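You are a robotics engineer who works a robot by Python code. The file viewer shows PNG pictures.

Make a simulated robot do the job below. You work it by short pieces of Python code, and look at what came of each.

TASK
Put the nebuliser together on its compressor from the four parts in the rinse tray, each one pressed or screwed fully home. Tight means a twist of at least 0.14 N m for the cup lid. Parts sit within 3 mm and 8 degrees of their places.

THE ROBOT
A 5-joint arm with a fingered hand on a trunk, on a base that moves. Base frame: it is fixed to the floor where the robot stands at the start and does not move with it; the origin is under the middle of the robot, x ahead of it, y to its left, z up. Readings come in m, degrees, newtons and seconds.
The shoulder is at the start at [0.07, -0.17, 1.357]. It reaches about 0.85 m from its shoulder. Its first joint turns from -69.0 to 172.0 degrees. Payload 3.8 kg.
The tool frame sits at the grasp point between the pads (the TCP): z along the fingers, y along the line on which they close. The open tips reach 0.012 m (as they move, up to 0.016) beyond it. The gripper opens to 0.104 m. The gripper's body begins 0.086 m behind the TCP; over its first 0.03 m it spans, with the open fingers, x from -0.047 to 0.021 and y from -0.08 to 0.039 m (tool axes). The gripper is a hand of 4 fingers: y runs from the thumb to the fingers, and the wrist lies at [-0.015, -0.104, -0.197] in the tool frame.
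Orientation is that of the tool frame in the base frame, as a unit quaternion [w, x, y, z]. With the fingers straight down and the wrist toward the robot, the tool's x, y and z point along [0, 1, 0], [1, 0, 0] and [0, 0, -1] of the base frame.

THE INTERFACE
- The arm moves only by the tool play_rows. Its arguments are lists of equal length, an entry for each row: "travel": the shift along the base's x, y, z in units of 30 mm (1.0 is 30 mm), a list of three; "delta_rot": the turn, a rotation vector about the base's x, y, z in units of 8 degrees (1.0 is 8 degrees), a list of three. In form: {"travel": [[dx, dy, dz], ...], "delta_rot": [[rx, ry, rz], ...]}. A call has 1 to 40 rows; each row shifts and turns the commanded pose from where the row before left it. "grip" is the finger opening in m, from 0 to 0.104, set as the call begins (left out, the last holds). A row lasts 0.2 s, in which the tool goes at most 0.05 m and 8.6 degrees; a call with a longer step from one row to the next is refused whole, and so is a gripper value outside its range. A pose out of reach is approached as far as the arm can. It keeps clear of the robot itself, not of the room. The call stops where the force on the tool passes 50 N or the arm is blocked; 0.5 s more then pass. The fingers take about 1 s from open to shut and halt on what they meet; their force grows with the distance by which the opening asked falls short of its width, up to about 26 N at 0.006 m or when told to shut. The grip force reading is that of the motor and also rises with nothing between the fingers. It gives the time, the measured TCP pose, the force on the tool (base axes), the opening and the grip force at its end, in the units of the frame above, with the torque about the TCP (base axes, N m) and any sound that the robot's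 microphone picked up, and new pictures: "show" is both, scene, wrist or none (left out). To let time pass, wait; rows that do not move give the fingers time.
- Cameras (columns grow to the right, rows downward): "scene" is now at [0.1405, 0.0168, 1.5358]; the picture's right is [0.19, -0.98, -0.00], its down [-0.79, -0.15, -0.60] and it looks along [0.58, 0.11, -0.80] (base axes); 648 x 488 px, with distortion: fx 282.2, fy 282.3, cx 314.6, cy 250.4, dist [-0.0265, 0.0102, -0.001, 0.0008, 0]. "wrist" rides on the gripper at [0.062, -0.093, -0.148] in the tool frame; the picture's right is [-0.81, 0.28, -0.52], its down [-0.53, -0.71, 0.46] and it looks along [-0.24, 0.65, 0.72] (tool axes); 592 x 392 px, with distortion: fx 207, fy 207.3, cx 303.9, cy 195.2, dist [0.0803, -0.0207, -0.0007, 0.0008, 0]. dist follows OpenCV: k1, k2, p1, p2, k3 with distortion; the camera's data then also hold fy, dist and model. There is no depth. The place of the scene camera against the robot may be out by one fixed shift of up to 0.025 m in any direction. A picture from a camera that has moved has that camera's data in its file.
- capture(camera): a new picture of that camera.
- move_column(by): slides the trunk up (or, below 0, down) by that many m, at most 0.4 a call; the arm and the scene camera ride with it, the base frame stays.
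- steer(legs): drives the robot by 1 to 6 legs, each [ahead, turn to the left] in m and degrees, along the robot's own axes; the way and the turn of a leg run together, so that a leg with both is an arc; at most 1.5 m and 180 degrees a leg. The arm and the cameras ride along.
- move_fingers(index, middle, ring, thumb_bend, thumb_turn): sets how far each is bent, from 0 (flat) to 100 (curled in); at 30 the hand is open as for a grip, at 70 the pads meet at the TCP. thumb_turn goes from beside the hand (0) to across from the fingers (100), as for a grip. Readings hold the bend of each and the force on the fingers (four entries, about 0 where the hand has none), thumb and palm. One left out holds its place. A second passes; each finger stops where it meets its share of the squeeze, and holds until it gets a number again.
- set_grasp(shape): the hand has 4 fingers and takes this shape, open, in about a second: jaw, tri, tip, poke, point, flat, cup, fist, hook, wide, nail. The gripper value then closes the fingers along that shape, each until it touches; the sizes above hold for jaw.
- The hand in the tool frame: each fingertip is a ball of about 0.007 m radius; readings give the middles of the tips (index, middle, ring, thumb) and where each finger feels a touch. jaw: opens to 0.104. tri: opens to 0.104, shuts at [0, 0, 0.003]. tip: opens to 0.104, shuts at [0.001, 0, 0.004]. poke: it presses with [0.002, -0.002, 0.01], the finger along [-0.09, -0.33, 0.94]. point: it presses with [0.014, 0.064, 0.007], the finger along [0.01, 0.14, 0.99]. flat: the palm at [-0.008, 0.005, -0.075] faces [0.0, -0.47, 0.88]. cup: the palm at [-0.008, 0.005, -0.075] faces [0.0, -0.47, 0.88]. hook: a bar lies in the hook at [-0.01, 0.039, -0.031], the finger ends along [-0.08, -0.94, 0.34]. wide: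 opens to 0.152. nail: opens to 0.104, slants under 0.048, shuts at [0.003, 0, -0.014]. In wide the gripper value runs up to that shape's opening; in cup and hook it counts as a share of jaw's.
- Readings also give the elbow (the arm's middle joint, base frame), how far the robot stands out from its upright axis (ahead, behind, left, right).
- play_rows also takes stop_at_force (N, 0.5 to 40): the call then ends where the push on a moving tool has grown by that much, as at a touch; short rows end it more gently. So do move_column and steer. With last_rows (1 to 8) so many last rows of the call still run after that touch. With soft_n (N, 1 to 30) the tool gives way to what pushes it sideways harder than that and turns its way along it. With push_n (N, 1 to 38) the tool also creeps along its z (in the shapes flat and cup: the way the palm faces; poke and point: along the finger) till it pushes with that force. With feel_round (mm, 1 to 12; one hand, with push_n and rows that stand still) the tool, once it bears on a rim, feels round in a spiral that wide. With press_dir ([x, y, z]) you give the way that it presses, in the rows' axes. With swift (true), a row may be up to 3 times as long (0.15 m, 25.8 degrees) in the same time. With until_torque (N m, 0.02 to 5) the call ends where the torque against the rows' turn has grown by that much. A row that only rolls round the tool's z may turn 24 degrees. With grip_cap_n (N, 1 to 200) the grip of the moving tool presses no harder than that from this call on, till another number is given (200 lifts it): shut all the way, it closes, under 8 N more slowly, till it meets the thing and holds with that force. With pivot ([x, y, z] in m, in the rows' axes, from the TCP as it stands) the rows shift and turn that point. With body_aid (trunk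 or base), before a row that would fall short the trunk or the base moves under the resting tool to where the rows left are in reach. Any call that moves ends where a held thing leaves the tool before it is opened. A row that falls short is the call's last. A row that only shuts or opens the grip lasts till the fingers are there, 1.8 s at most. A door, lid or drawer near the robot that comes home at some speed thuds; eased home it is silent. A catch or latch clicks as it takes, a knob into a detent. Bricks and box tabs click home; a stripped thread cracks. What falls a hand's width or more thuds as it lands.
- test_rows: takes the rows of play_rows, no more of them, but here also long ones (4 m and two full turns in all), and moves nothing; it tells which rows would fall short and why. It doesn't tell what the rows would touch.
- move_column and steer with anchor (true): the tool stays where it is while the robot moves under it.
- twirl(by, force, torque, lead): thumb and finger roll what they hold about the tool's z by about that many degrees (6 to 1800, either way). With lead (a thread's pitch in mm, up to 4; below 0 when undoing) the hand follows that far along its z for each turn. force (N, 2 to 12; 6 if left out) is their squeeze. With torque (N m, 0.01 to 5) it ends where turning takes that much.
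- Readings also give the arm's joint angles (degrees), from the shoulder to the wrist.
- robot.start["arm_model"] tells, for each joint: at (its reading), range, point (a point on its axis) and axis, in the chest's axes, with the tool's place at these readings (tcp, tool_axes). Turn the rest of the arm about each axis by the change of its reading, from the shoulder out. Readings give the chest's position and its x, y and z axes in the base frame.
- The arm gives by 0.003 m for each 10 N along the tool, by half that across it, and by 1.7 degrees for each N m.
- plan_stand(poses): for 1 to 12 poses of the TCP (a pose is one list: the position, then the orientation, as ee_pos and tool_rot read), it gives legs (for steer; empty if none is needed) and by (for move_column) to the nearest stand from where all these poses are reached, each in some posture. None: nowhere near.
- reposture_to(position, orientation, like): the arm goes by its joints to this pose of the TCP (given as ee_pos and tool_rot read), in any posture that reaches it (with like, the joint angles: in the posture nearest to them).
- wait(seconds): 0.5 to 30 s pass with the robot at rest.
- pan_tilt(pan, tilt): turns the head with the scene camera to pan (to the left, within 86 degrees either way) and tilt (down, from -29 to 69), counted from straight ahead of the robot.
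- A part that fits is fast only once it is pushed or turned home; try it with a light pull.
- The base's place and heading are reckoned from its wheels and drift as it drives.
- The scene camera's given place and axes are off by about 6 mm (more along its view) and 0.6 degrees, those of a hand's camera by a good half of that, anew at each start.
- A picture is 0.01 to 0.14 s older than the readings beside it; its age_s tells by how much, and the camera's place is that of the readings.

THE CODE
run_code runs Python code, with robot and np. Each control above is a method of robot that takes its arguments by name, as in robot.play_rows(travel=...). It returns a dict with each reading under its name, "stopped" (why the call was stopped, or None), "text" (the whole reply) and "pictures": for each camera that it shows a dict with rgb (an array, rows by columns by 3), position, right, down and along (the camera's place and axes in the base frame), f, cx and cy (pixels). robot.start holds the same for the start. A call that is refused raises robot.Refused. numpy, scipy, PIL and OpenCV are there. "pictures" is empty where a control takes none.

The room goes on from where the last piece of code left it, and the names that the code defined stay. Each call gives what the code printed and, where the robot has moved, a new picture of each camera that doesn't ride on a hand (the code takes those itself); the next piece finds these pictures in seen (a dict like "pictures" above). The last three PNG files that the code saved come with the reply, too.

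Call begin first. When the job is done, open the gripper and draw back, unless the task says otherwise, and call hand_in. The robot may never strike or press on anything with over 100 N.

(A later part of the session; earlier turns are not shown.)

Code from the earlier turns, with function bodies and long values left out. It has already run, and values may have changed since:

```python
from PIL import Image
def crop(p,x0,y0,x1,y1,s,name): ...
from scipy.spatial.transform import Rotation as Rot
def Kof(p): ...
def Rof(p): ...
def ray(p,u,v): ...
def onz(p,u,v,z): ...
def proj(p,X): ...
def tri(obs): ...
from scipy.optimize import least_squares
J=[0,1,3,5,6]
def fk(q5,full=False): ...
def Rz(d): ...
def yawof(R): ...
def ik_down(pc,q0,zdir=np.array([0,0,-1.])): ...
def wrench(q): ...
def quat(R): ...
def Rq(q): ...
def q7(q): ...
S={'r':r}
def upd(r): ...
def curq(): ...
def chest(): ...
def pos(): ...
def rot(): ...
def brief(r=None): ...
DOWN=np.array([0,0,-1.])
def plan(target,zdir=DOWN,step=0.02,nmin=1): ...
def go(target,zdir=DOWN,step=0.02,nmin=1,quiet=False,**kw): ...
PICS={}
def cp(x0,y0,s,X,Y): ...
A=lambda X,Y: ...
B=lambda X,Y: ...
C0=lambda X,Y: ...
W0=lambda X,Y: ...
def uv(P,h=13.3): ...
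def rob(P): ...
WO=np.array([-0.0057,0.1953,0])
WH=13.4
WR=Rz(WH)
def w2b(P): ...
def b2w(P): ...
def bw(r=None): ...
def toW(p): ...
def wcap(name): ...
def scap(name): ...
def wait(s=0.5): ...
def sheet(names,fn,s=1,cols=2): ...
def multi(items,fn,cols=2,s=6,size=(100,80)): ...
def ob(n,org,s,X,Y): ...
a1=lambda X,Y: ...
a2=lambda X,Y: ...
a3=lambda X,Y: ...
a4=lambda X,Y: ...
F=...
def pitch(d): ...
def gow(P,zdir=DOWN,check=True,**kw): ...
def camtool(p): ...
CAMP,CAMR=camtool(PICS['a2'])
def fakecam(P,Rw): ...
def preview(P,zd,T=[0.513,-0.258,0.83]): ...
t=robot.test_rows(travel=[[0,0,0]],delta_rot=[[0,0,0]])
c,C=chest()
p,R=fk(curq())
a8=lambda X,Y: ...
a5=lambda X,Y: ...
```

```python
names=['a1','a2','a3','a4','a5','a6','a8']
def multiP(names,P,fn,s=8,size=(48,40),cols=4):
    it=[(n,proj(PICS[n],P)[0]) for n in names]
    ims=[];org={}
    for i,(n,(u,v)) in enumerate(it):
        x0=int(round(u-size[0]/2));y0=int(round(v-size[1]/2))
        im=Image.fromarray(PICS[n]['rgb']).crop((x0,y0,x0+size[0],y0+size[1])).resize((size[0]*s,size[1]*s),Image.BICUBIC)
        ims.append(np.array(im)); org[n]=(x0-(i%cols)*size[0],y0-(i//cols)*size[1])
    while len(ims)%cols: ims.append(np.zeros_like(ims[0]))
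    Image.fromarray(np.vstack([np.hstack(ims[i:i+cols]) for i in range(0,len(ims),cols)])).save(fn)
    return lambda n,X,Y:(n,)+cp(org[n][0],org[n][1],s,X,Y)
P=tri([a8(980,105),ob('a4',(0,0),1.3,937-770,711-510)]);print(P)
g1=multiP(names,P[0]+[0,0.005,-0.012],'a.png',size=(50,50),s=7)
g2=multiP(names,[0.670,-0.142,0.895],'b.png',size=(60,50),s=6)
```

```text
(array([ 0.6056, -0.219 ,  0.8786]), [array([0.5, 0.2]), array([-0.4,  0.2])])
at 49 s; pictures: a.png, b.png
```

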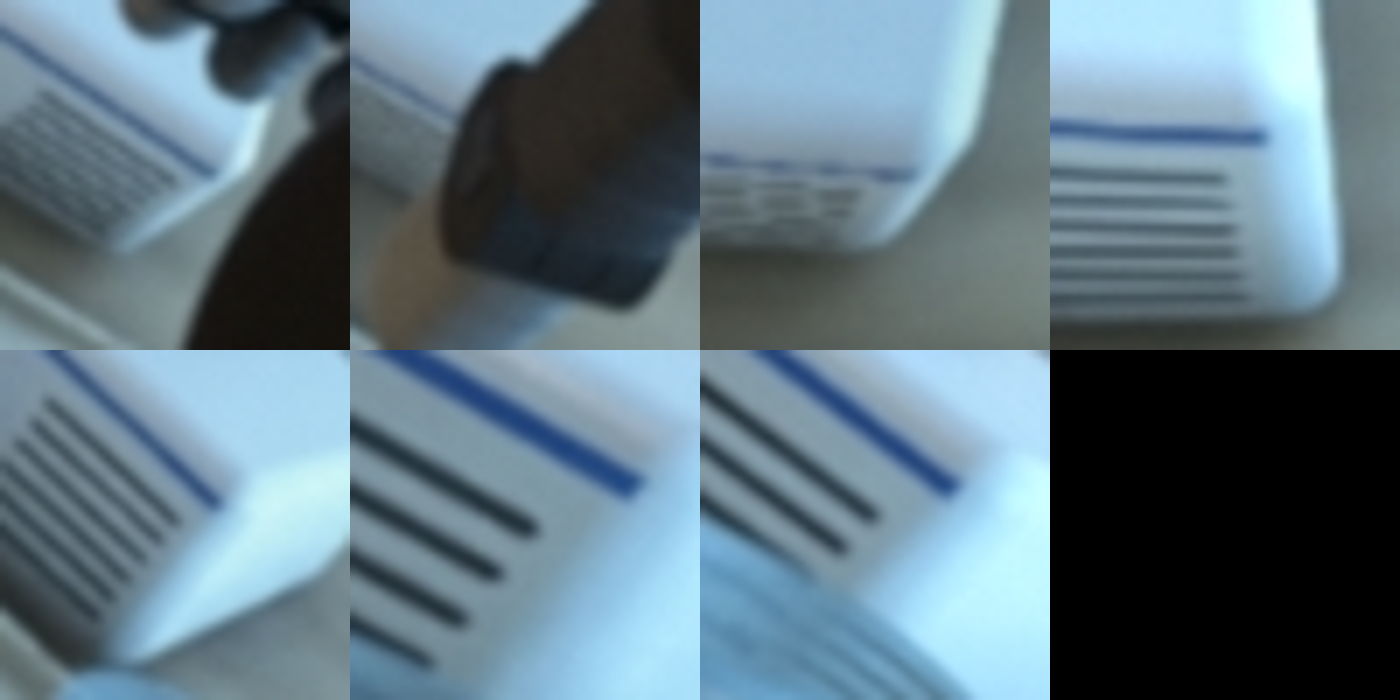

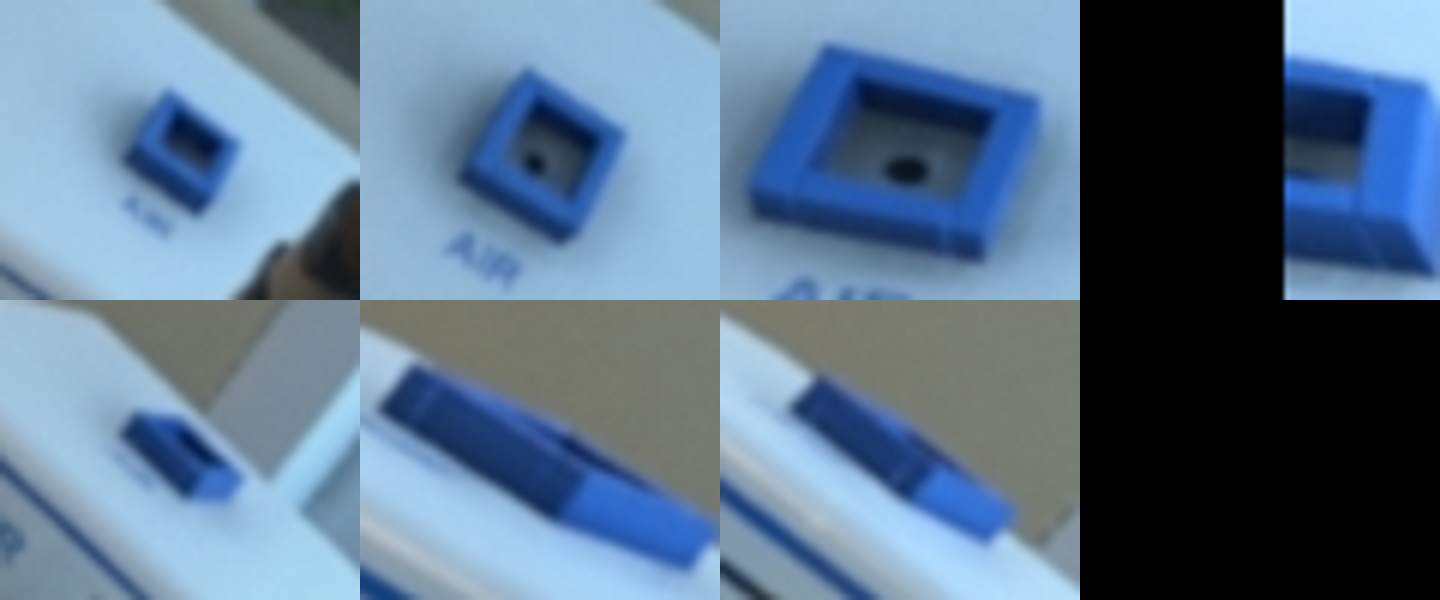

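```python
def nm(o): 
    return [([k for k,v in PICS.items() if v is x[0]][0],x[1],x[2]) for x in o]
OBS={k:nm(o) for k,o in F.items()}
OBS['stripeR']=[g1('a1',217,176),g1('a3',917,177),g1('a4',1268,137),g1('a5',222,507),g1('a6',638,490),g1('a8',957,491)]
OBS['bar1']=[g1('a1',178,186),g1('a4',1227,179),g1('a5',181,524),g1('a6',537,533),g1('a8',879,520)]
OBS['bar2']=[g1('a4',1231,205),g1('a5',164,543),g1('a6',501,577),g1('a8',847,552)]
OBS['sFLb']+= [g2('a5',120,431),g2('a6',377,407),g2('a8',789,409)]
OBS['sFRb']+= [g2('a5',187,500),g2('a6',558,519),g2('a8',910,499)]
OBS['sBR']+= [g2('a5',244,478),g2('a8',1017,514)]
OBS['sBRb']=[g2('a5',229,500),g2('a6',692,571),g2('a8',992,546)]
OBS['mtop']+=[('a6',)+cp(0,0,2,272,522),('a7',)+cp(0,0,2,122,1406-784),('a8',)+cp(0,0,2,377,478),nm([a5(808,621)])[0]]
OBS['hold']=nm([a8(290,868),a5(285,590)])
CAL=np.zeros(6)
def adj(p,cal=None,dp=None):
    cal=CAL if cal is None else cal
    st=p['state']; Rt=WR.T@Rq(st['tool_rot']); q=dict(p)
    P=p['position']+Rt@cal[:3]; M=Rt@Rot.from_rotvec(cal[3:]).as_matrix()@Rt.T@Rof(p)
    if dp is not None: P=P+dp[:3]; M=Rot.from_rotvec(dp[3:]).as_matrix()@M
    q['position']=P; q['right'],q['down'],q['along']=M.T; return q
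def bundle(OBS,sp=0.0006,sr=0.0015,spx=0.4):
    ims=sorted({o[0] for v in OBS.values() for o in v}); ks=list(OBS)
    X0=np.array([tri([(PICS[n],u,v) for n,u,v in OBS[k]])[0] for k in ks])
    def f(x):
        cal=x[:6]; dps=x[6:6+6*len(ims)].reshape(-1,6); X=x[6+6*len(ims):].reshape(-1,3)
        res=[cal[:3]/0.003,cal[3:]/0.006,(dps[:,:3]/sp).ravel(),(dps[:,3:]/sr).ravel()]
        for i,n in enumerate(ims):
            c=adj(PICS[n],cal,dps[i]); idx=[(j,o) for j,k in enumerate(ks) for o in OBS[k] if o[0]==n]
            res.append(((proj(c,X[[j for j,o in idx]])-np.array([o[1:] for j,o in idx]))/spx).ravel())
        return np.concatenate(res)
    s=least_squares(f,np.r_[np.zeros(6+6*len(ims)),X0.ravel()],x_scale=0.001)
    cov=np.linalg.inv(s.jac.T@s.jac)
    print('cal',s.x[:6],'sd',np.sqrt(np.diag(cov))[:6],'rms',np.sqrt(np.mean(s.fun**2)))
    dps=dict(zip(ims,s.x[6:6+6*len(ims)].reshape(-1,6))); X=dict(zip(ks,s.x[6+6*len(ims):].reshape(-1,3)))
    return s.x[:6],dps,X
CAL,DPS,XP=bundle(OBS)
for k,v in DPS.items(): print(k,v)
for k,v in XP.items(): print(k,v)
```

```text
cal [-0.0013  0.0014 -0.0024  0.0023  0.0024 -0.0002] sd [0.0013 0.0012 0.0013 0.0037 0.0021 0.0034] rms 0.46729668549069237
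a1 [ 0.0001 -0.0001  0.0001 -0.0002 -0.0004 -0.0003]
a2 [-0.0001  0.0002 -0.      0.0004  0.0002  0.0001]
a3 [ 0.0003 -0.0004  0.0002 -0.0011 -0.0005  0.0009]
a4 [-0.0001  0.0004 -0.0003  0.0008  0.0004 -0.0006]
a5 [ 0.      0.0001 -0.0002  0.0001  0.0003 -0.0006]
a6 [-0.0003 -0.0002  0.0006  0.0002 -0.0005  0.0013]
a7 [-0.0002  0.0002 -0.0002  0.0001  0.0002  0.0002]
a8 [ 0.0004 -0.0002 -0.0001 -0.0003  0.0003 -0.0009]
sBL [ 0.6863 -0.1299  0.9012]
sBR [ 0.6859 -0.1578  0.9003]
sFRb [ 0.6573 -0.1571  0.8913]
sFLb [ 0.6581 -0.1288  0.8914]
dot [ 0.6723 -0.1432  0.8901]
iBR [ 0.6809 -0.1528  0.9006]
jet [ 0.513  -0.2596  0.8599]
mtop [ 0.5119 -0.3245  0.8646]
stripeR [ 0.6049 -0.2198  0.8802]
bar1 [ 0.6047 -0.2147  0.8695]
bar2 [ 0.6048 -0.2144  0.8626]
sBRb [ 0.6864 -0.1578  0.8906]
hold [ 0.5005 -0.2722  0.824 ]
at 49 s; pictures: none, as the robot has not moved
```

```python
from PIL import ImageDraw
def cam(n): return adj(PICS[n],CAL,DPS.get(n))
def circ(c,r,n=48,R=np.eye(3)):
    a=np.linspace(0,2*np.pi,n+1); return np.array(c)+np.c_[r*np.cos(a),r*np.sin(a),0*a]@R.T
def sq(c,h,yaw=0):
    return np.array(c)+np.array([[h,h,0],[h,-h,0],[-h,-h,0],[-h,h,0],[h,h,0]])@Rz(yaw).T
def over(names,P,curves,fn,s=6,size=(80,80),cols=3,col=(255,0,0)):
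    ims=[];org={}
    for i,n in enumerate(names):
        c=cam(n); PP=P[i] if np.ndim(P)==2 else P; u,v=proj(c,PP)[0]
        x0=int(round(u-size[0]/2));y0=int(round(v-size[1]/2))
        im=Image.fromarray(PICS[n]['rgb']).crop((x0,y0,x0+size[0],y0+size[1])).resize((size[0]*s,size[1]*s),Image.BICUBIC)
        d=ImageDraw.Draw(im)
        for cv in (curves(n) if callable(curves) else curves):
            q=(proj(c,cv)+0.5-[x0,y0])*s
            if len(q)>10:
                for x,y in q: d.ellipse([x-1,y-1,x+1,y+1],fill=col)
            else: d.line([tuple(x) for x in q],fill=col,width=1)
        d.text((4,4),n,fill=(255,255,0))
        ims.append(np.array(im)); org[n]=(x0-(i%cols)*size[0],y0-(i//cols)*size[1])
    while len(ims)%cols: ims.append(np.zeros_like(ims[0]))
    Image.fromarray(np.vstack([np.hstack(ims[i:i+cols]) for i in range(0,len(ims),cols)])).save(fn)
    return lambda n,X,Y:(cam(n),)+cp(org[n][0],org[n][1],s,X,Y)
cx,cy=0.5135,-0.259
g=over(['a3','a4','a5','a8'],[cx,cy,0.853],[circ([cx,cy,0.872],0.019),circ([cx,cy,0.838],0.019),sq([cx,cy,0.824],0.013)],'a.png',s=5,size=(140,110),cols=2)
print('lid top',tri([(cam('a1'),348/1.3,359/1.3),(cam('a4'),(868-770)/1.3,(898-510)/1.3),(cam('a5'),)+cp(90,120,9,538,550)]))
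print('baffle top',tri([(cam('a1'),345/1.3,275/1.3),(cam('a2'),(1041-770)/1.3,410/1.3),(cam('a3'),76/1.3,(933-510)/1.3),(cam('a5'),)+cp(90,120,9,762,185)]))
```

```text
lid top (array([ 0.4785, -0.1788,  0.8635]), [array([0.5, 0.1]), array([-2.1,  0.6]), array([0.1, 0.6])])
baffle top (array([ 0.5522, -0.133 ,  0.8789]), [array([-0.1,  0.4]), array([0.5, 1.7]), array([-0.8, -2.9]), array([-0.4, -0.1])])
at 49 s; pictures: a.png
```

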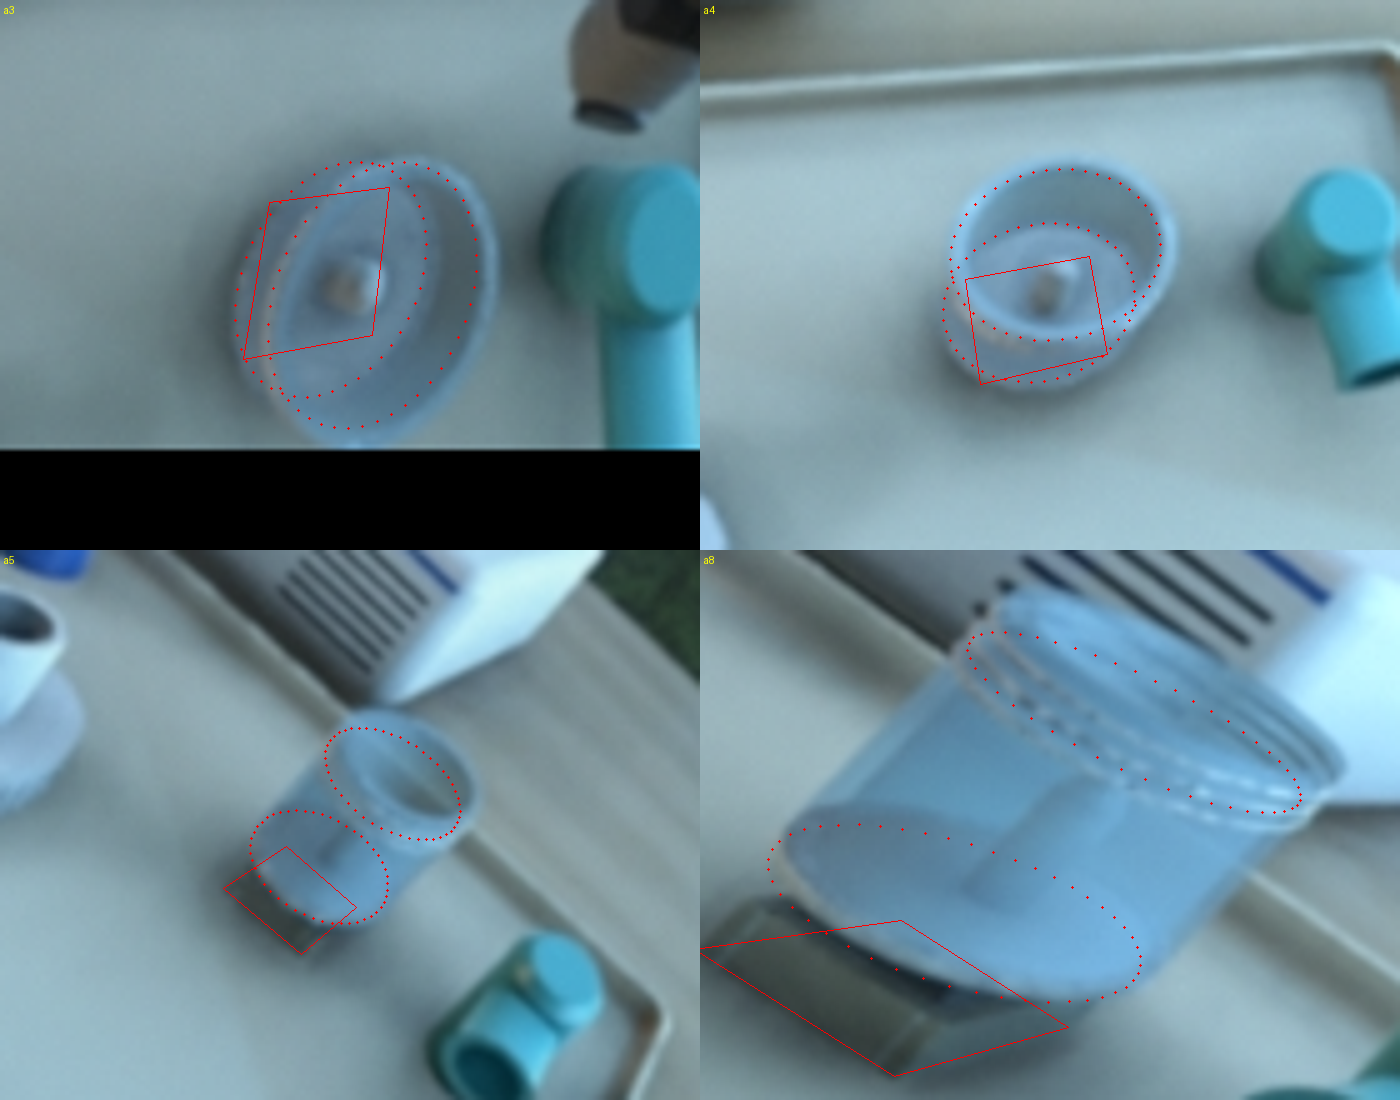

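```python
cx,cy=0.513,-0.2595
g=over(['a3','a4','a5','a8'],[cx,cy,0.853],[circ([cx,cy,0.877],0.020),circ([cx,cy,0.839],0.0195),sq([cx,cy,0.824],0.0125),sq([cx,cy,0.833],0.0125)],'a.png',s=5,size=(140,110),cols=2)
lx,ly=0.4785,-0.1788
g=over(['a1','a4','a5'],[lx,ly,0.845],[circ([lx,ly,0.8635],0.010),circ([lx,ly,0.843],0.010),circ([lx,ly,0.843],0.024),circ([lx,ly,0.832],0.024)],'b.png',s=5,size=(100,90),cols=3)
bx,by=0.5522,-0.133
g=over(['a1','a2','a3','a5'],[bx,by,0.85],[circ([bx,by,0.879],0.006),circ([bx,by,0.85],0.006),circ([bx,by,0.824],0.012)],'c.png',s=8,size=(70,60),cols=2)
```

```text
at 49 s; pictures: a.png, b.png, c.png
```

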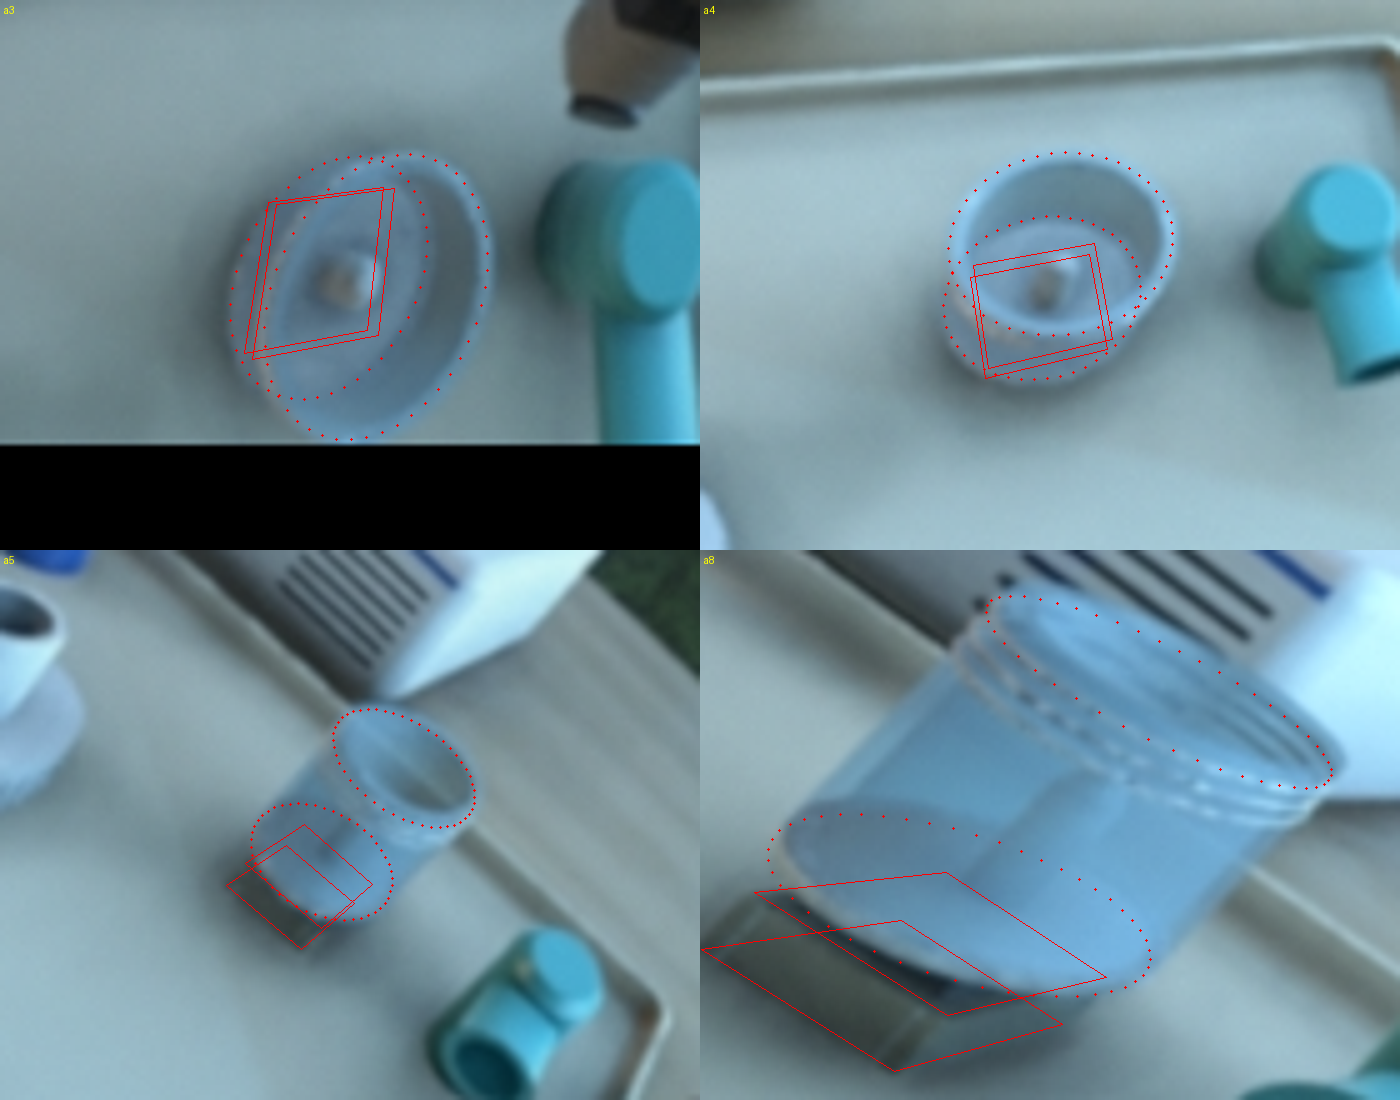

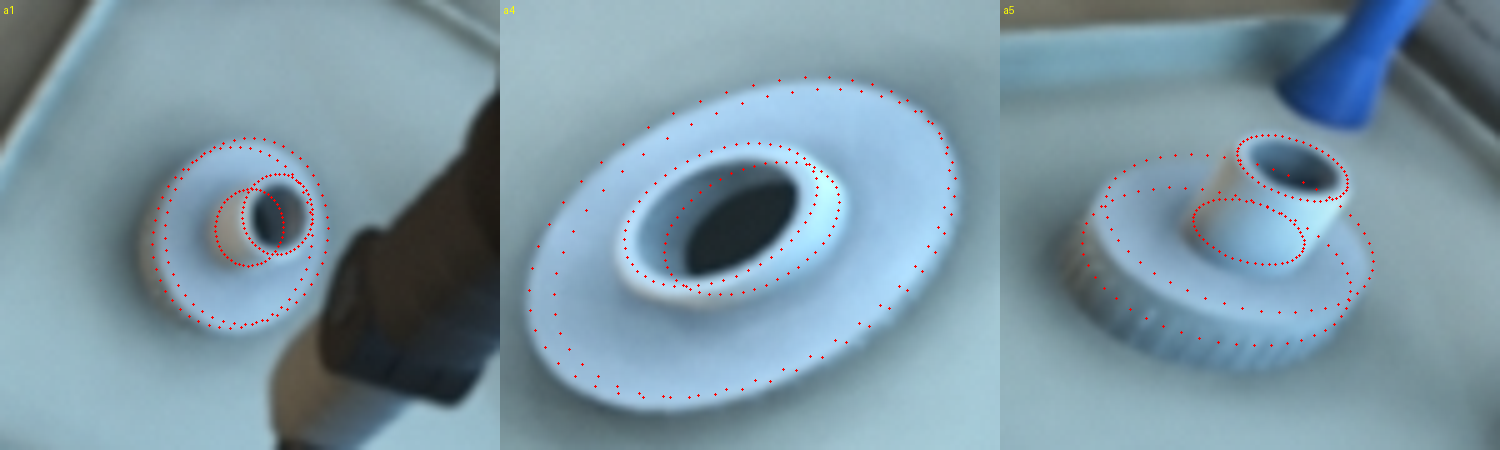

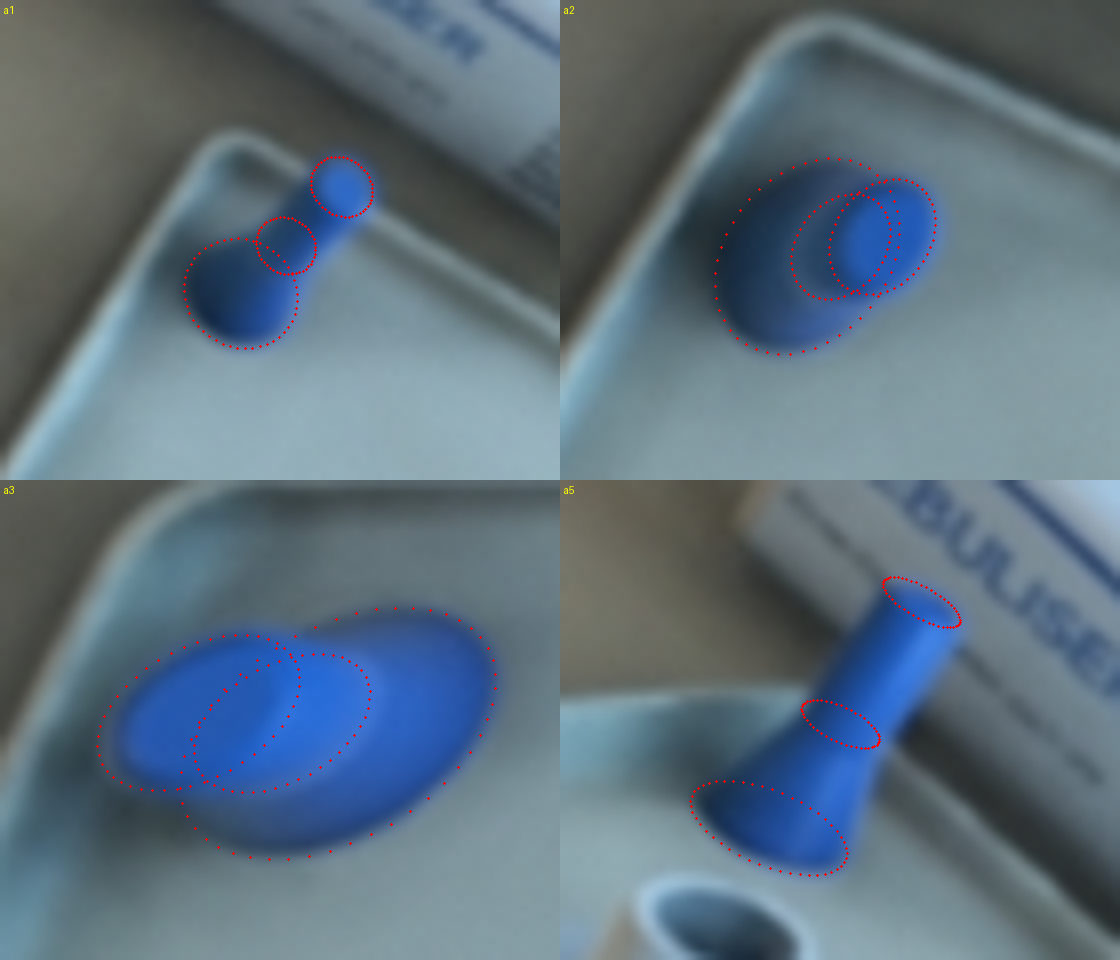

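```python
KEY='fingertips at the last pose, as now bent (base frame)'
def cmdpose(n=5):
    acc=[]
    for k in range(n):
        d=(k-(n-1)/2)/n*0.001
        t=robot.test_rows(travel=[[d/0.03]*3],delta_rot=[[0,0,0]])
        acc.append(np.array(t[KEY])-d)
    Y=np.mean(acc,0); X=np.array(S['r']['fingertips'])
    Rm=rot(); 
    def f(x): return np.r_[((X@(Rot.from_rotvec(x[3:]).as_matrix()@Rm).T+x[:3]-Y)/0.0001).ravel(),x[3:]/0.01]
    s=least_squares(f,np.r_[pos(),0,0,0],x_scale=0.001)
    return s.x[:3],Rot.from_rotvec(s.x[3:]).as_matrix()@Rm,np.abs(s.fun[:12]).max()
pc,Rc,e=cmdpose();print(pc,pos(),np.degrees(Rot.from_matrix(Rc@rot().T).as_rotvec()),e)
def plan(target,zdir=DOWN,step=0.02,nmin=1,start=None):
    c,C=chest(); p0,R0=start if start is not None else cmdpose()[:2]
    target=np.array(target,float); zdir=np.array(zdir,float)/np.linalg.norm(zdir)
    n=max(nmin,int(np.ceil(np.linalg.norm(target-p0)/step)))
    while True:
        q=curq(); tr=[];dr=[];pp=p0;Rp=R0
        for i in range(1,n+1):
            a=i/n; pi=p0+(target-p0)*a; zi=R0[:,2]*(1-a)+zdir*a; zi/=np.linalg.norm(zi)
            q,e=ik_down(C.T@(pi-c),q,C.T@zi)
            if e>1e-3: raise Exception('IK fail %s %s %s'%(pi,q,e))
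            Ri=C@fk(q)[1]
            tr.append(((pi-pp)/0.03).tolist()); dr.append((np.degrees(Rot.from_matrix(Ri@Rp.T).as_rotvec())/8).tolist()); pp=pi;Rp=Ri
        m=np.linalg.norm(dr,axis=1).max()
        if m<0.8: return tr,dr,q
        n=int(np.ceil(n*m/0.75))
def gow(P,zdir=DOWN,step=0.02,nmin=1,hold=0,**kw):
    tr,dr,q=plan(w2b(P),WR@np.array(zdir,float),step,nmin)
    tr+=[[0,0,0]]*hold; dr+=[[0,0,0]]*hold
    t=robot.test_rows(travel=tr,delta_rot=dr)['text']
    if 'would fall short' in t: raise Exception(t)
    r=upd(robot.play_rows(travel=tr,delta_rot=dr,**kw)); bw(r)
    if 'out of reach' in r['text']: raise Exception('short')
    return r
gow((0.53,-0.39,0.99),pitch(40))
gow((0.50,-0.26,1.0),hold=2)
pc,Rc,e=cmdpose();print(b2w(pc),b2w(pos()),np.degrees(Rot.from_matrix(Rc@rot().T).as_rotvec()),e)
```

```text
[ 0.5914 -0.0685  0.9197] [ 0.5923 -0.0667  0.918 ] [ 0.2969 -0.6499 -0.1446] 4.4853697520963465
t 50.3 W [ 0.5279 -0.3889  0.9891] z [ 0.636 -0.001 -0.772] yaw 0.8 F [ 0.  -0.8  0. ] T [-0.03  0.03  0.01] w 0.1036 ff [0.1, 0.1, 0.0, 0.1, 0.0, 0.0] q [-13.8  49.2 101.8 -11.4  48.7] chz 1.3484 stop None
t 54.2 W [ 0.4992 -0.2593  1.0007] z [-0.006  0.004 -1.   ] yaw -24.8 F [ 0.5  0.8 -0.1] T [0.01 0.06 0.02] w 0.1036 ff [0.0, 0.0, 0.0, 0.0, 0.0, 0.0] q [ 12.7  15.4 119.5 -98.9  25.7] chz 1.3474 stop None
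   >> mean force: [0.05, 0.0, -0.26]
[ 0.4989 -0.2605  1.    ] [ 0.4992 -0.2593  1.0007] [-0.0564 -0.4083  0.014 ] 5.048973875220186
at 54 s; pictures: scene
```

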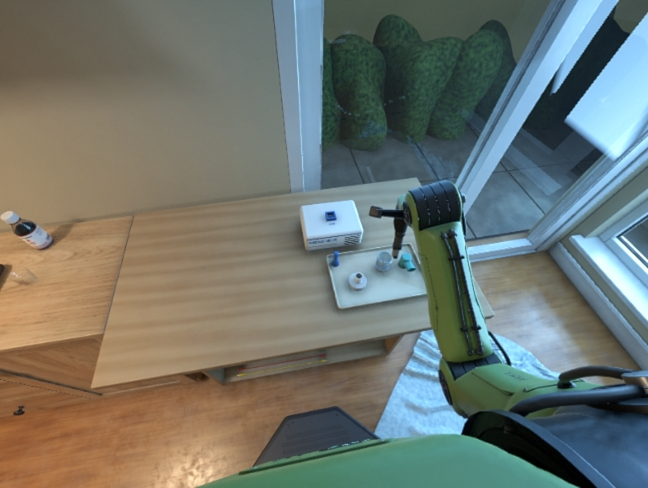

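```python
for n in ['a1','a2','a3','a4','a5','a6','a7','a8']:
    a,b=camtool(PICS[n]); st=PICS[n]['state']; 
    C=np.array(st['chest axes']).T; p,R=fk(np.array(st['joint angles'])[J])
    print(n,a,np.degrees(Rot.from_matrix(b@CAMR.T).as_rotvec()).round(2),'fk-ee',np.array(st['chest position'])+C@p-st['ee_pos'],st['chest position'],st['robot x, y, heading'])
for i in range(3):
    r=wait(); p=wcap('t'); print(b2w(r['ee_pos']),r['tool_rot'],p['position'],r['fingertips'][3])
```

```text
a1 [ 0.0617 -0.0932 -0.1482] [ 0.05  0.24 -0.04] fk-ee [-0.0005 -0.002   0.0023] [-0.0088, 0.1938, 1.3481] [-0.0057, 0.1953, 13.4]
a2 [ 0.0611 -0.0923 -0.1469] [0. 0. 0.] fk-ee [-0.0007 -0.0022  0.0025] [-0.0088, 0.1937, 1.3481] [-0.0057, 0.1953, 13.4]
a3 [ 0.0631 -0.0927 -0.1469] [-0.06 -0.07  0.19] fk-ee [ 0.     -0.0014  0.0033] [-0.0088, 0.1936, 1.3481] [-0.0057, 0.1953, 13.4]
a4 [ 0.0619 -0.093  -0.1463] [-0.05 -0.03  0.  ] fk-ee [-0.0014 -0.0013  0.0018] [-0.0086, 0.1937, 1.3481] [-0.0057, 0.1953, 13.4]
a5 [ 0.0627 -0.0936 -0.1477] [-0.01 -0.08  0.08] fk-ee [-0.0013 -0.0021  0.0022] [-0.0087, 0.1936, 1.3481] [-0.0057, 0.1953, 13.4]
a6 [ 0.0626 -0.0946 -0.1469] [ 0.11 -0.06  0.01] fk-ee [-0.0022 -0.0011  0.0007] [-0.0088, 0.1936, 1.3481] [-0.0057, 0.1953, 13.4]
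a7 [ 0.0617 -0.0921 -0.1475] [-0.06 -0.12  0.1 ] fk-ee [-0.0013 -0.0015  0.0023] [-0.0088, 0.1936, 1.3481] [-0.0057, 0.1953, 13.4]
a8 [ 0.0622 -0.0922 -0.1466] [-0.02 -0.1   0.1 ] fk-ee [-0.0002  0.0001  0.0023] [-0.0088, 0.1961, 1.3484] [-0.0057, 0.1953, 13.4]
[ 0.4993 -0.2592  1.0007] [-0.003, 0.774, 0.634, -0.002] [ 0.4424 -0.1641  1.148 ] [0.0002, -0.0585, 0.0008]
[ 0.4993 -0.2592  1.0006] [-0.003, 0.774, 0.634, -0.002] [ 0.4424 -0.164   1.1479] [0.0002, -0.0585, 0.0008]
[ 0.4994 -0.2592  1.0006] [-0.003, 0.774, 0.633, -0.002] [ 0.4425 -0.1641  1.1479] [0.0002, -0.0585, 0.0008]
at 56 s; pictures: scene
```

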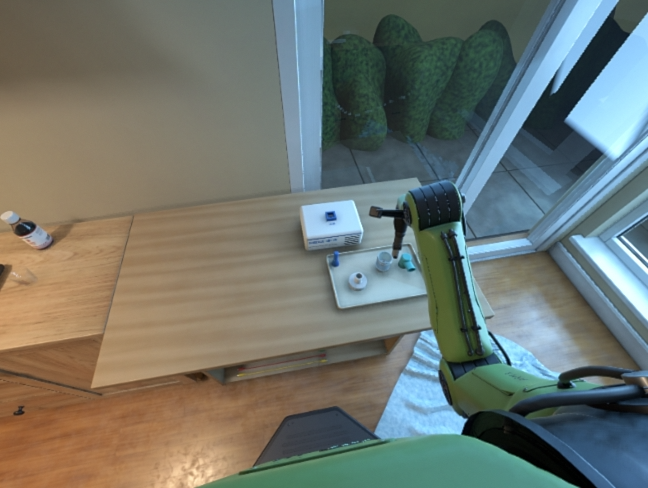

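```python
CAMP=np.mean([camtool(PICS[n])[0] for n in ['a1','a2','a3','a4','a5','a6','a7','a8']],0)
CAMR=Rot.from_matrix([camtool(PICS[n])[1] for n in ['a1','a2','a3','a4','a5','a6','a7','a8']]).mean().as_matrix()
def toolof(p):
    Rt=Rof(p)@CAMR.T; return p['position']-Rt@CAMP,Rt
def basew():
    x,y,h=S['r']['robot x, y, heading']; P=b2w([x,y,0]); return np.array([P[0],P[1],h-WH])
gow((0.48,-0.154,1.0))
r=upd(robot.steer(legs=[[0,-90]]));print(basew(),r['stopped'])
r=upd(robot.steer(legs=[[0.105,0]]));print(basew(),r['stopped'])
r=upd(robot.steer(legs=[[0,-basew()[2]]]));print(basew(),r['stopped'])
wait();bw();p=wcap('b0');crop(p,0,0,592,392,2,'w.png')
```

```text
t 57.8 W [ 0.4793 -0.1538  1.0005] z [-0.013 -0.003 -1.   ] yaw 0.1 F [-0.1 -0.6  0.3] T [-0.01  0.02 -0.01] w 0.1036 ff [0.0, 0.0, 0.0, 0.0, 0.1, 0.0] q [ 10.1  -0.1 125.2 -98.9  -0.3] chz 1.3474 stop None
[ -0.0005   0.0041 -92.7   ] None
[ -0.0044  -0.1026 -92.8   ] None
[-0.0098 -0.1076  1.8   ] None
t 68.5 W [ 0.4792 -0.2436  1.0005] z [-0.008  0.001 -1.   ] yaw 1.7 F [1.2 1.1 0.3] T [-0.03 -0.    0.02] w 0.1036 ff [0.0, 0.0, 0.1, 0.0, 0.1, 0.0] q [ 10.   -0.1 125.3 -98.6   0. ] chz 1.3472 stop None
   >> mean force: [-0.04, -0.09, -0.21]
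at 69 s; pictures: scene, w.png
```

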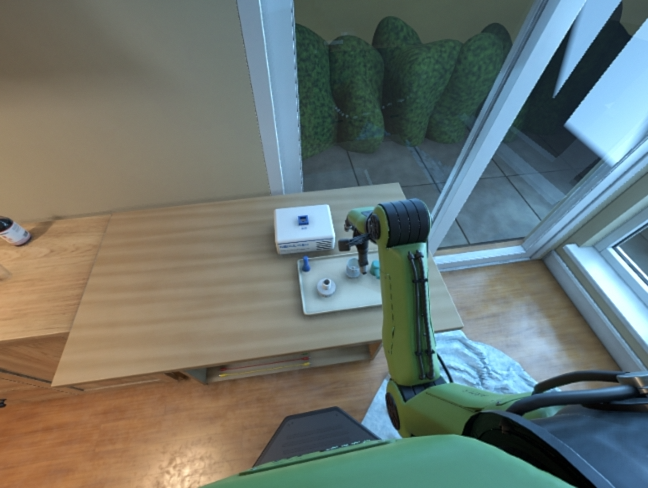

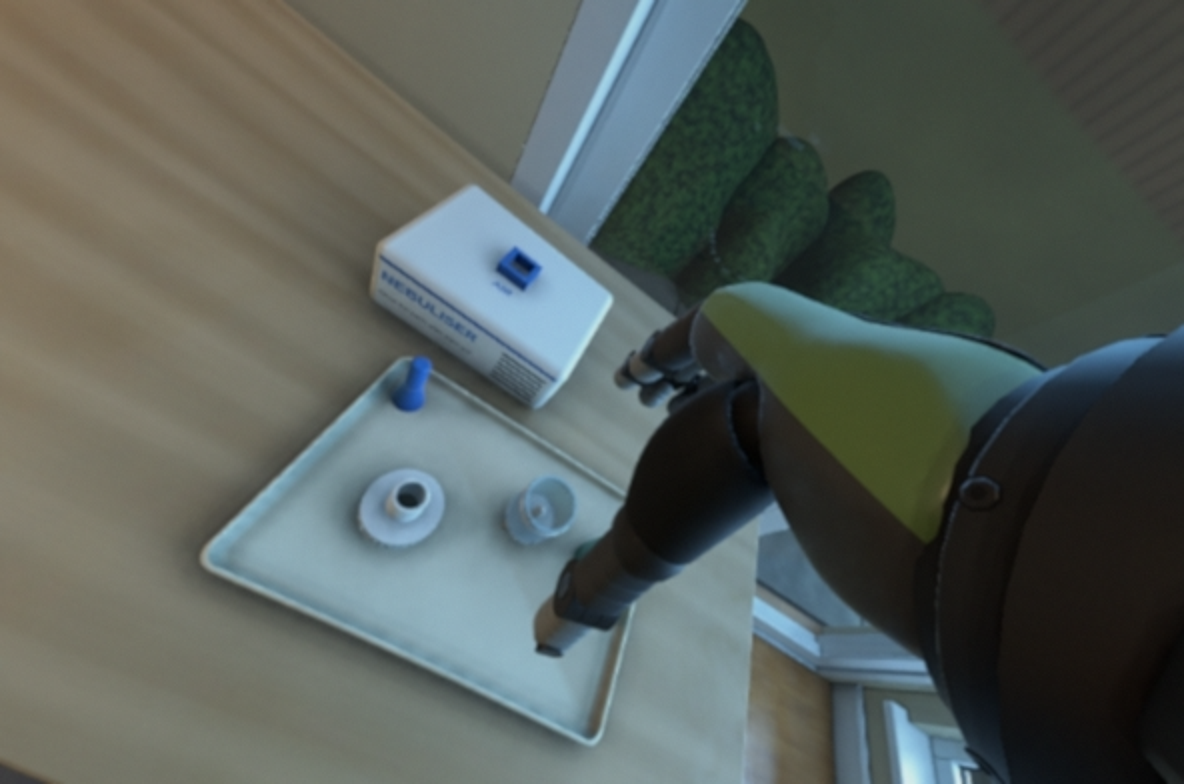

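```python
CUP=np.array([0.513,-0.2595]);LID=np.array([0.478,-0.179]);BAF=np.array([0.552,-0.1332]);MTH=np.array([0.512,-0.3245]);SOCK=np.array([0.672,-0.1434]);SYAW=-1.4
def model(n=None):
    return [circ([*CUP,0.877],0.0205),circ([*LID,0.8635],0.008,24),circ([*LID,0.841],0.0245),circ([*BAF,0.824],0.0115,24),sq([*SOCK,0.9005],0.014,SYAW),sq([*SOCK,0.891],0.014,SYAW)]
g=over(['b0']*4,np.array([[*CUP,0.86],[*LID,0.85],[*BAF,0.85],[*SOCK,0.895]]),model(),'a.png',s=9,size=(60,56),cols=2)
for P in [[*CUP,0.86],[*LID,0.85],[*BAF,0.85],[*SOCK,0.895]]: print(np.round(proj(cam('b0'),P)[0]-[30,28]))
```

```text
[241. 223.]
[176. 219.]
[178. 161.]
[230. 105.]
at 69 s; pictures: a.png
```

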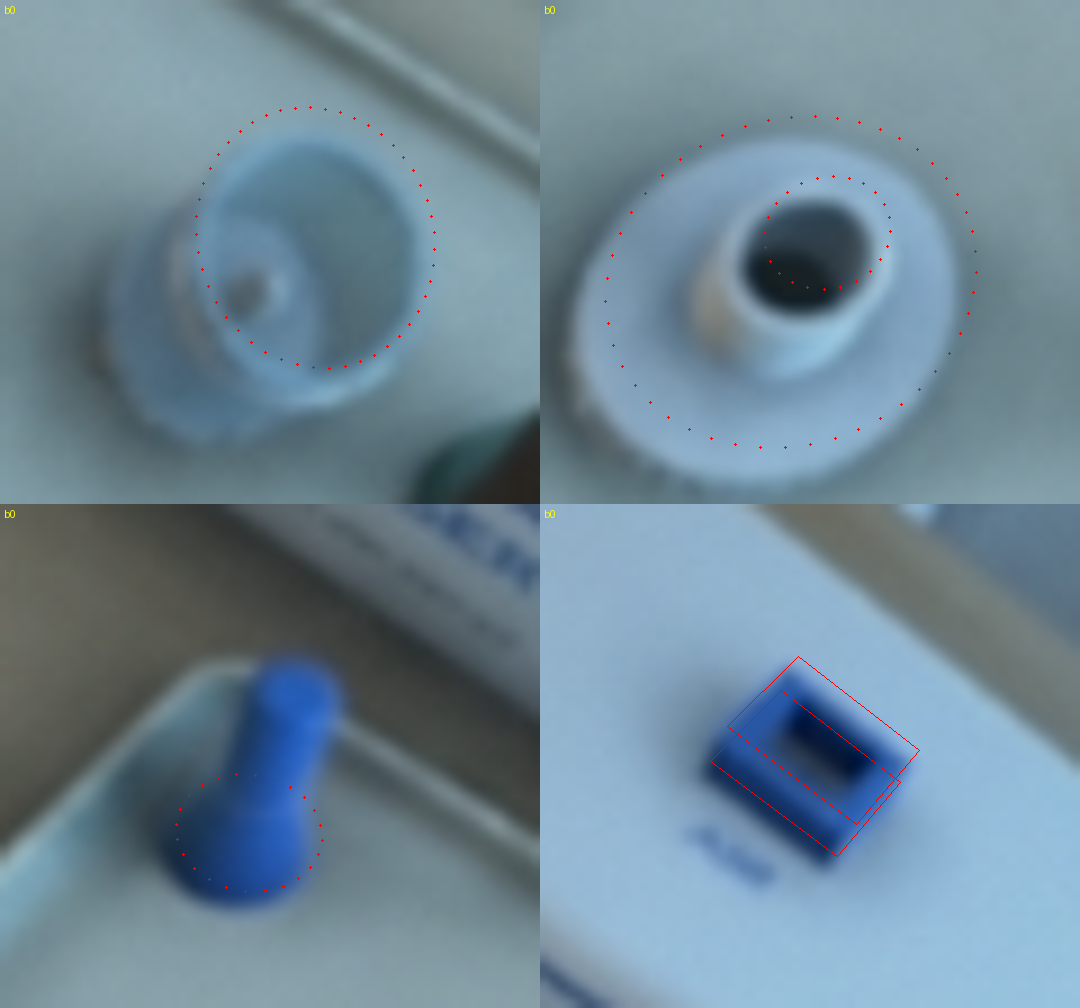

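```python
def reloc(obs):
    # obs: (picture name, u, v, known W point); finds how the table lies in the present W and moves W
    global WO,WH,WR
    def f(x):
        return np.concatenate([proj(cam(n),Rz(x[2])@np.array(P)+[x[0],x[1],0])[0]-[u,v] for n,u,v,P in obs])
    s=least_squares(f,[0,0,0],x_scale=[.001,.001,.1]); x=s.x
    print('shift',x,'res',s.fun.round(1))
    WO=WO+WR@np.array([x[0],x[1],0]); WH=WH+x[2]; WR=Rz(WH)
    for n in {o[0] for o in obs}:
        p=PICS[n]; p['position']=Rz(-x[2])@(p['position']-[x[0],x[1],0])
        for k in('right','down','along'): p[k]=Rz(-x[2])@p[k]
def adj(p,cal=None,dp=None):
    cal=CAL if cal is None else cal
    Rt=Rof(p)@CAMR.T; q=dict(p)
    P=p['position']+Rt@cal[:3]; M=Rt@Rot.from_rotvec(cal[3:]).as_matrix()@Rt.T@Rof(p)
    if dp is not None: P=P+dp[:3]; M=Rot.from_rotvec(dp[3:]).as_matrix()@M
    q['position']=P; q['right'],q['down'],q['along']=M.T; return q
sc=sq([*SOCK,0.9005],0.014,SYAW); sb=sq([*SOCK,0.891],0.014,SYAW) # BL,BR,FR,FL
reloc([('b0',*cp(241,223,9,312,268),[*CUP,0.877]),('b0',*cp(176,219,9,266,257),[*LID,0.8635]),('b0',*cp(178,161,9,296,186),[*BAF,0.878]),
 ('b0',*cp(230,105,9,248,161),sc[0]),('b0',*cp(230,105,9,370,258),sc[1]),('b0',*cp(230,105,9,290,369),sb[2]),('b0',*cp(230,105,9,160,269),sb[3])])
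print(basew())
r=upd(robot.set_grasp(shape='tri'));print(r['fingertips'],r['bend'])
def gow(P,zdir=DOWN,step=0.02,nmin=1,hold=0,start=None,**kw):
    tr,dr,q=plan(w2b(P),WR@np.array(zdir,float),step,nmin,start=start or (pos(),rot()))
    tr+=[[0,0,0]]*hold; dr+=[[0,0,0]]*hold
    t=robot.test_rows(travel=tr,delta_rot=dr)['text']
    if 'would fall short' in t: raise Exception(t)
    r=upd(robot.play_rows(travel=tr,delta_rot=dr,**kw)); bw(r)
    if 'out of reach' in r['text']: raise Exception('short')
    return r
gow((*CUP,0.93),hold=2,grip=0.07);print(S['r']['fingertips'])
p=wcap('b1');print(toolof(p)[0]);crop(p,0,0,592,392,2,'w.png')
```

```text
shift [-0.0039  0.0015 -0.1539] res [-0.5 -1.   0.2  0.2 -0.3  0.7  0.2  0.4  0.2  0.1 -0.1 -0.3  0.1  0.2]
[-0.0056 -0.1091  1.8539]
[[0.0084, 0.0583, 0.003], [-0.0087, 0.0584, 0.0041], [-0.0253, -0.0076, -0.0524], [-0.0003, -0.0603, 0.0019]] [31.0, 30.0, 93.0, 30.0, 97.0]
t 71.1 W [ 0.512  -0.2589  0.9304] z [ 0.001 -0.002 -1.   ] yaw -1.3 F [0.1 0.2 0.3] T [ 0.02  0.04 -0.04] w 0.0698 ff [0.1, 0.0, 0.1, 0.0, 0.0, 0.0] q [  7.4   2.2 111.8 -82.2   3.7] chz 1.3472 stop None
   >> mean force: [0.01, -0.18, -0.05]
[[0.0089, 0.0419, 0.0043], [-0.008, 0.0415, 0.004], [-0.025, -0.0067, -0.0545], [-0.0007, -0.0427, 0.0026]]
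[ 0.5122 -0.2596  0.9293]
at 71 s; pictures: scene, w.png
```

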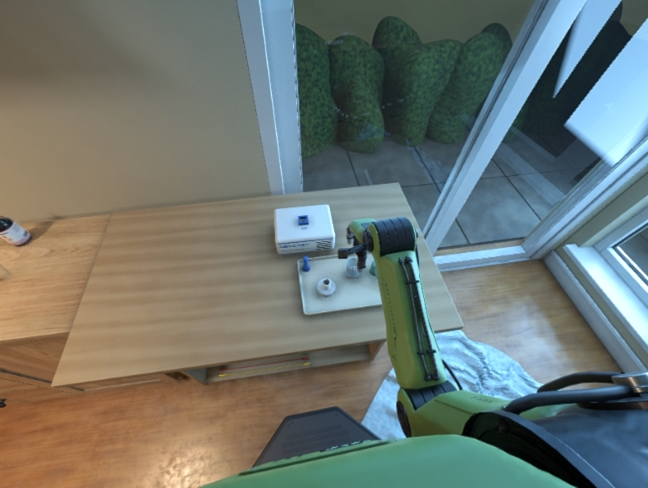

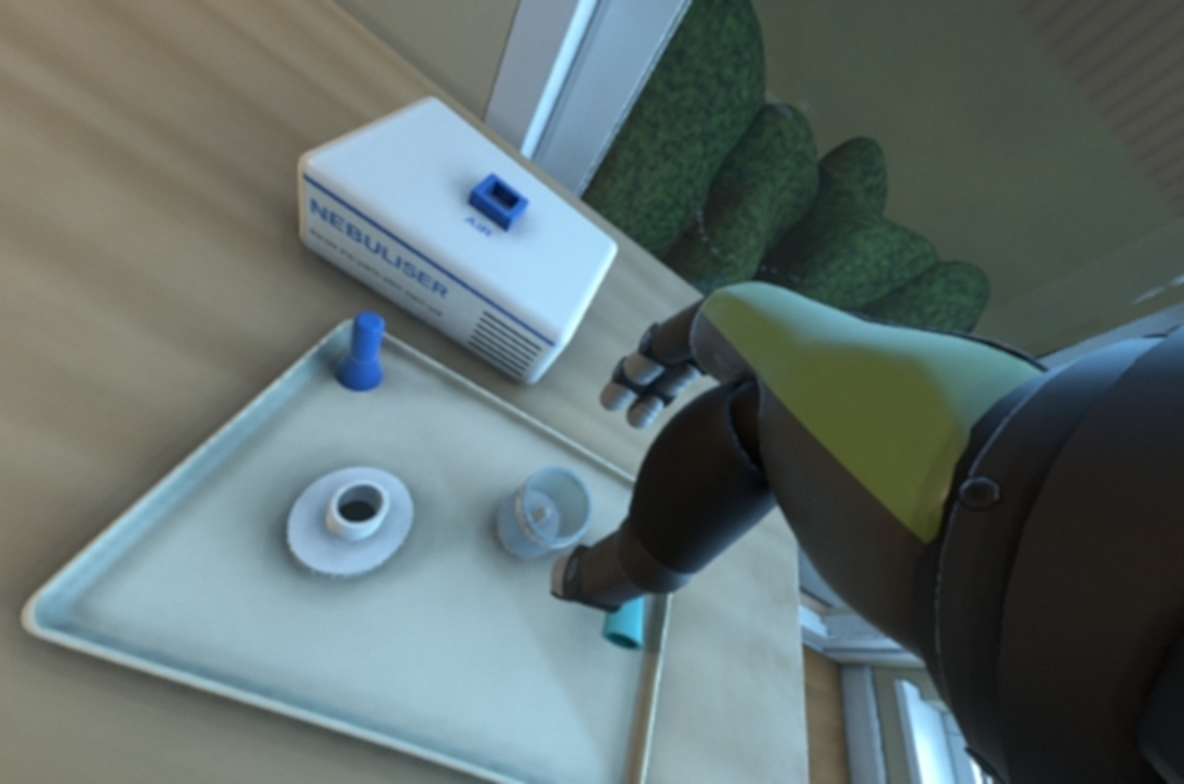

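```python
def tips(n,r=0.007,idx=(0,1,3)):
    p=PICS[n]; P,R=toolof(p); c=cam(n); out=[]
    for i in idx:
        X=P+R@np.array(p['state']['fingertips'][i]); d=X-c['position']; d/=np.linalg.norm(d)
        a=np.cross(d,[0,0,1]);a/=np.linalg.norm(a);b=np.cross(d,a)
        out.append(circ(X,r,16,np.c_[a,b,d]))
    return out
gow((CUP[0]+0.0003,CUP[1],0.864),step=0.008,hold=2,stop_at_force=4)
p=wcap('b2');print(toolof(p)[0],toolof(p)[1][:,2],yawof(toolof(p)[1]))
g=over(['b1','b2'],[*CUP,0.868],lambda n:model()+tips(n)+[circ([*CUP,0.839],0.0195)],'a.png',s=6,size=(120,130),cols=2)
```

```text
t 74.7 W [ 0.5146 -0.2613  0.8626] z [ 0.  0. -1.] yaw -1.3 F [ 0.3 -0.4  0.3] T [0.03 0.   0.01] w 0.0698 ff [0.1, 0.1, 0.1, 0.0, 0.0, 0.1] q [  4.5   2.2 101.4 -68.9   3.8] chz 1.3472 stop None
   >> mean force: [-0.12, 0.03, -0.39]
[ 0.5135 -0.2595  0.863 ] [-0.      0.0033 -1.    ] -1.350462765267187
at 75 s; pictures: scene, a.png
```

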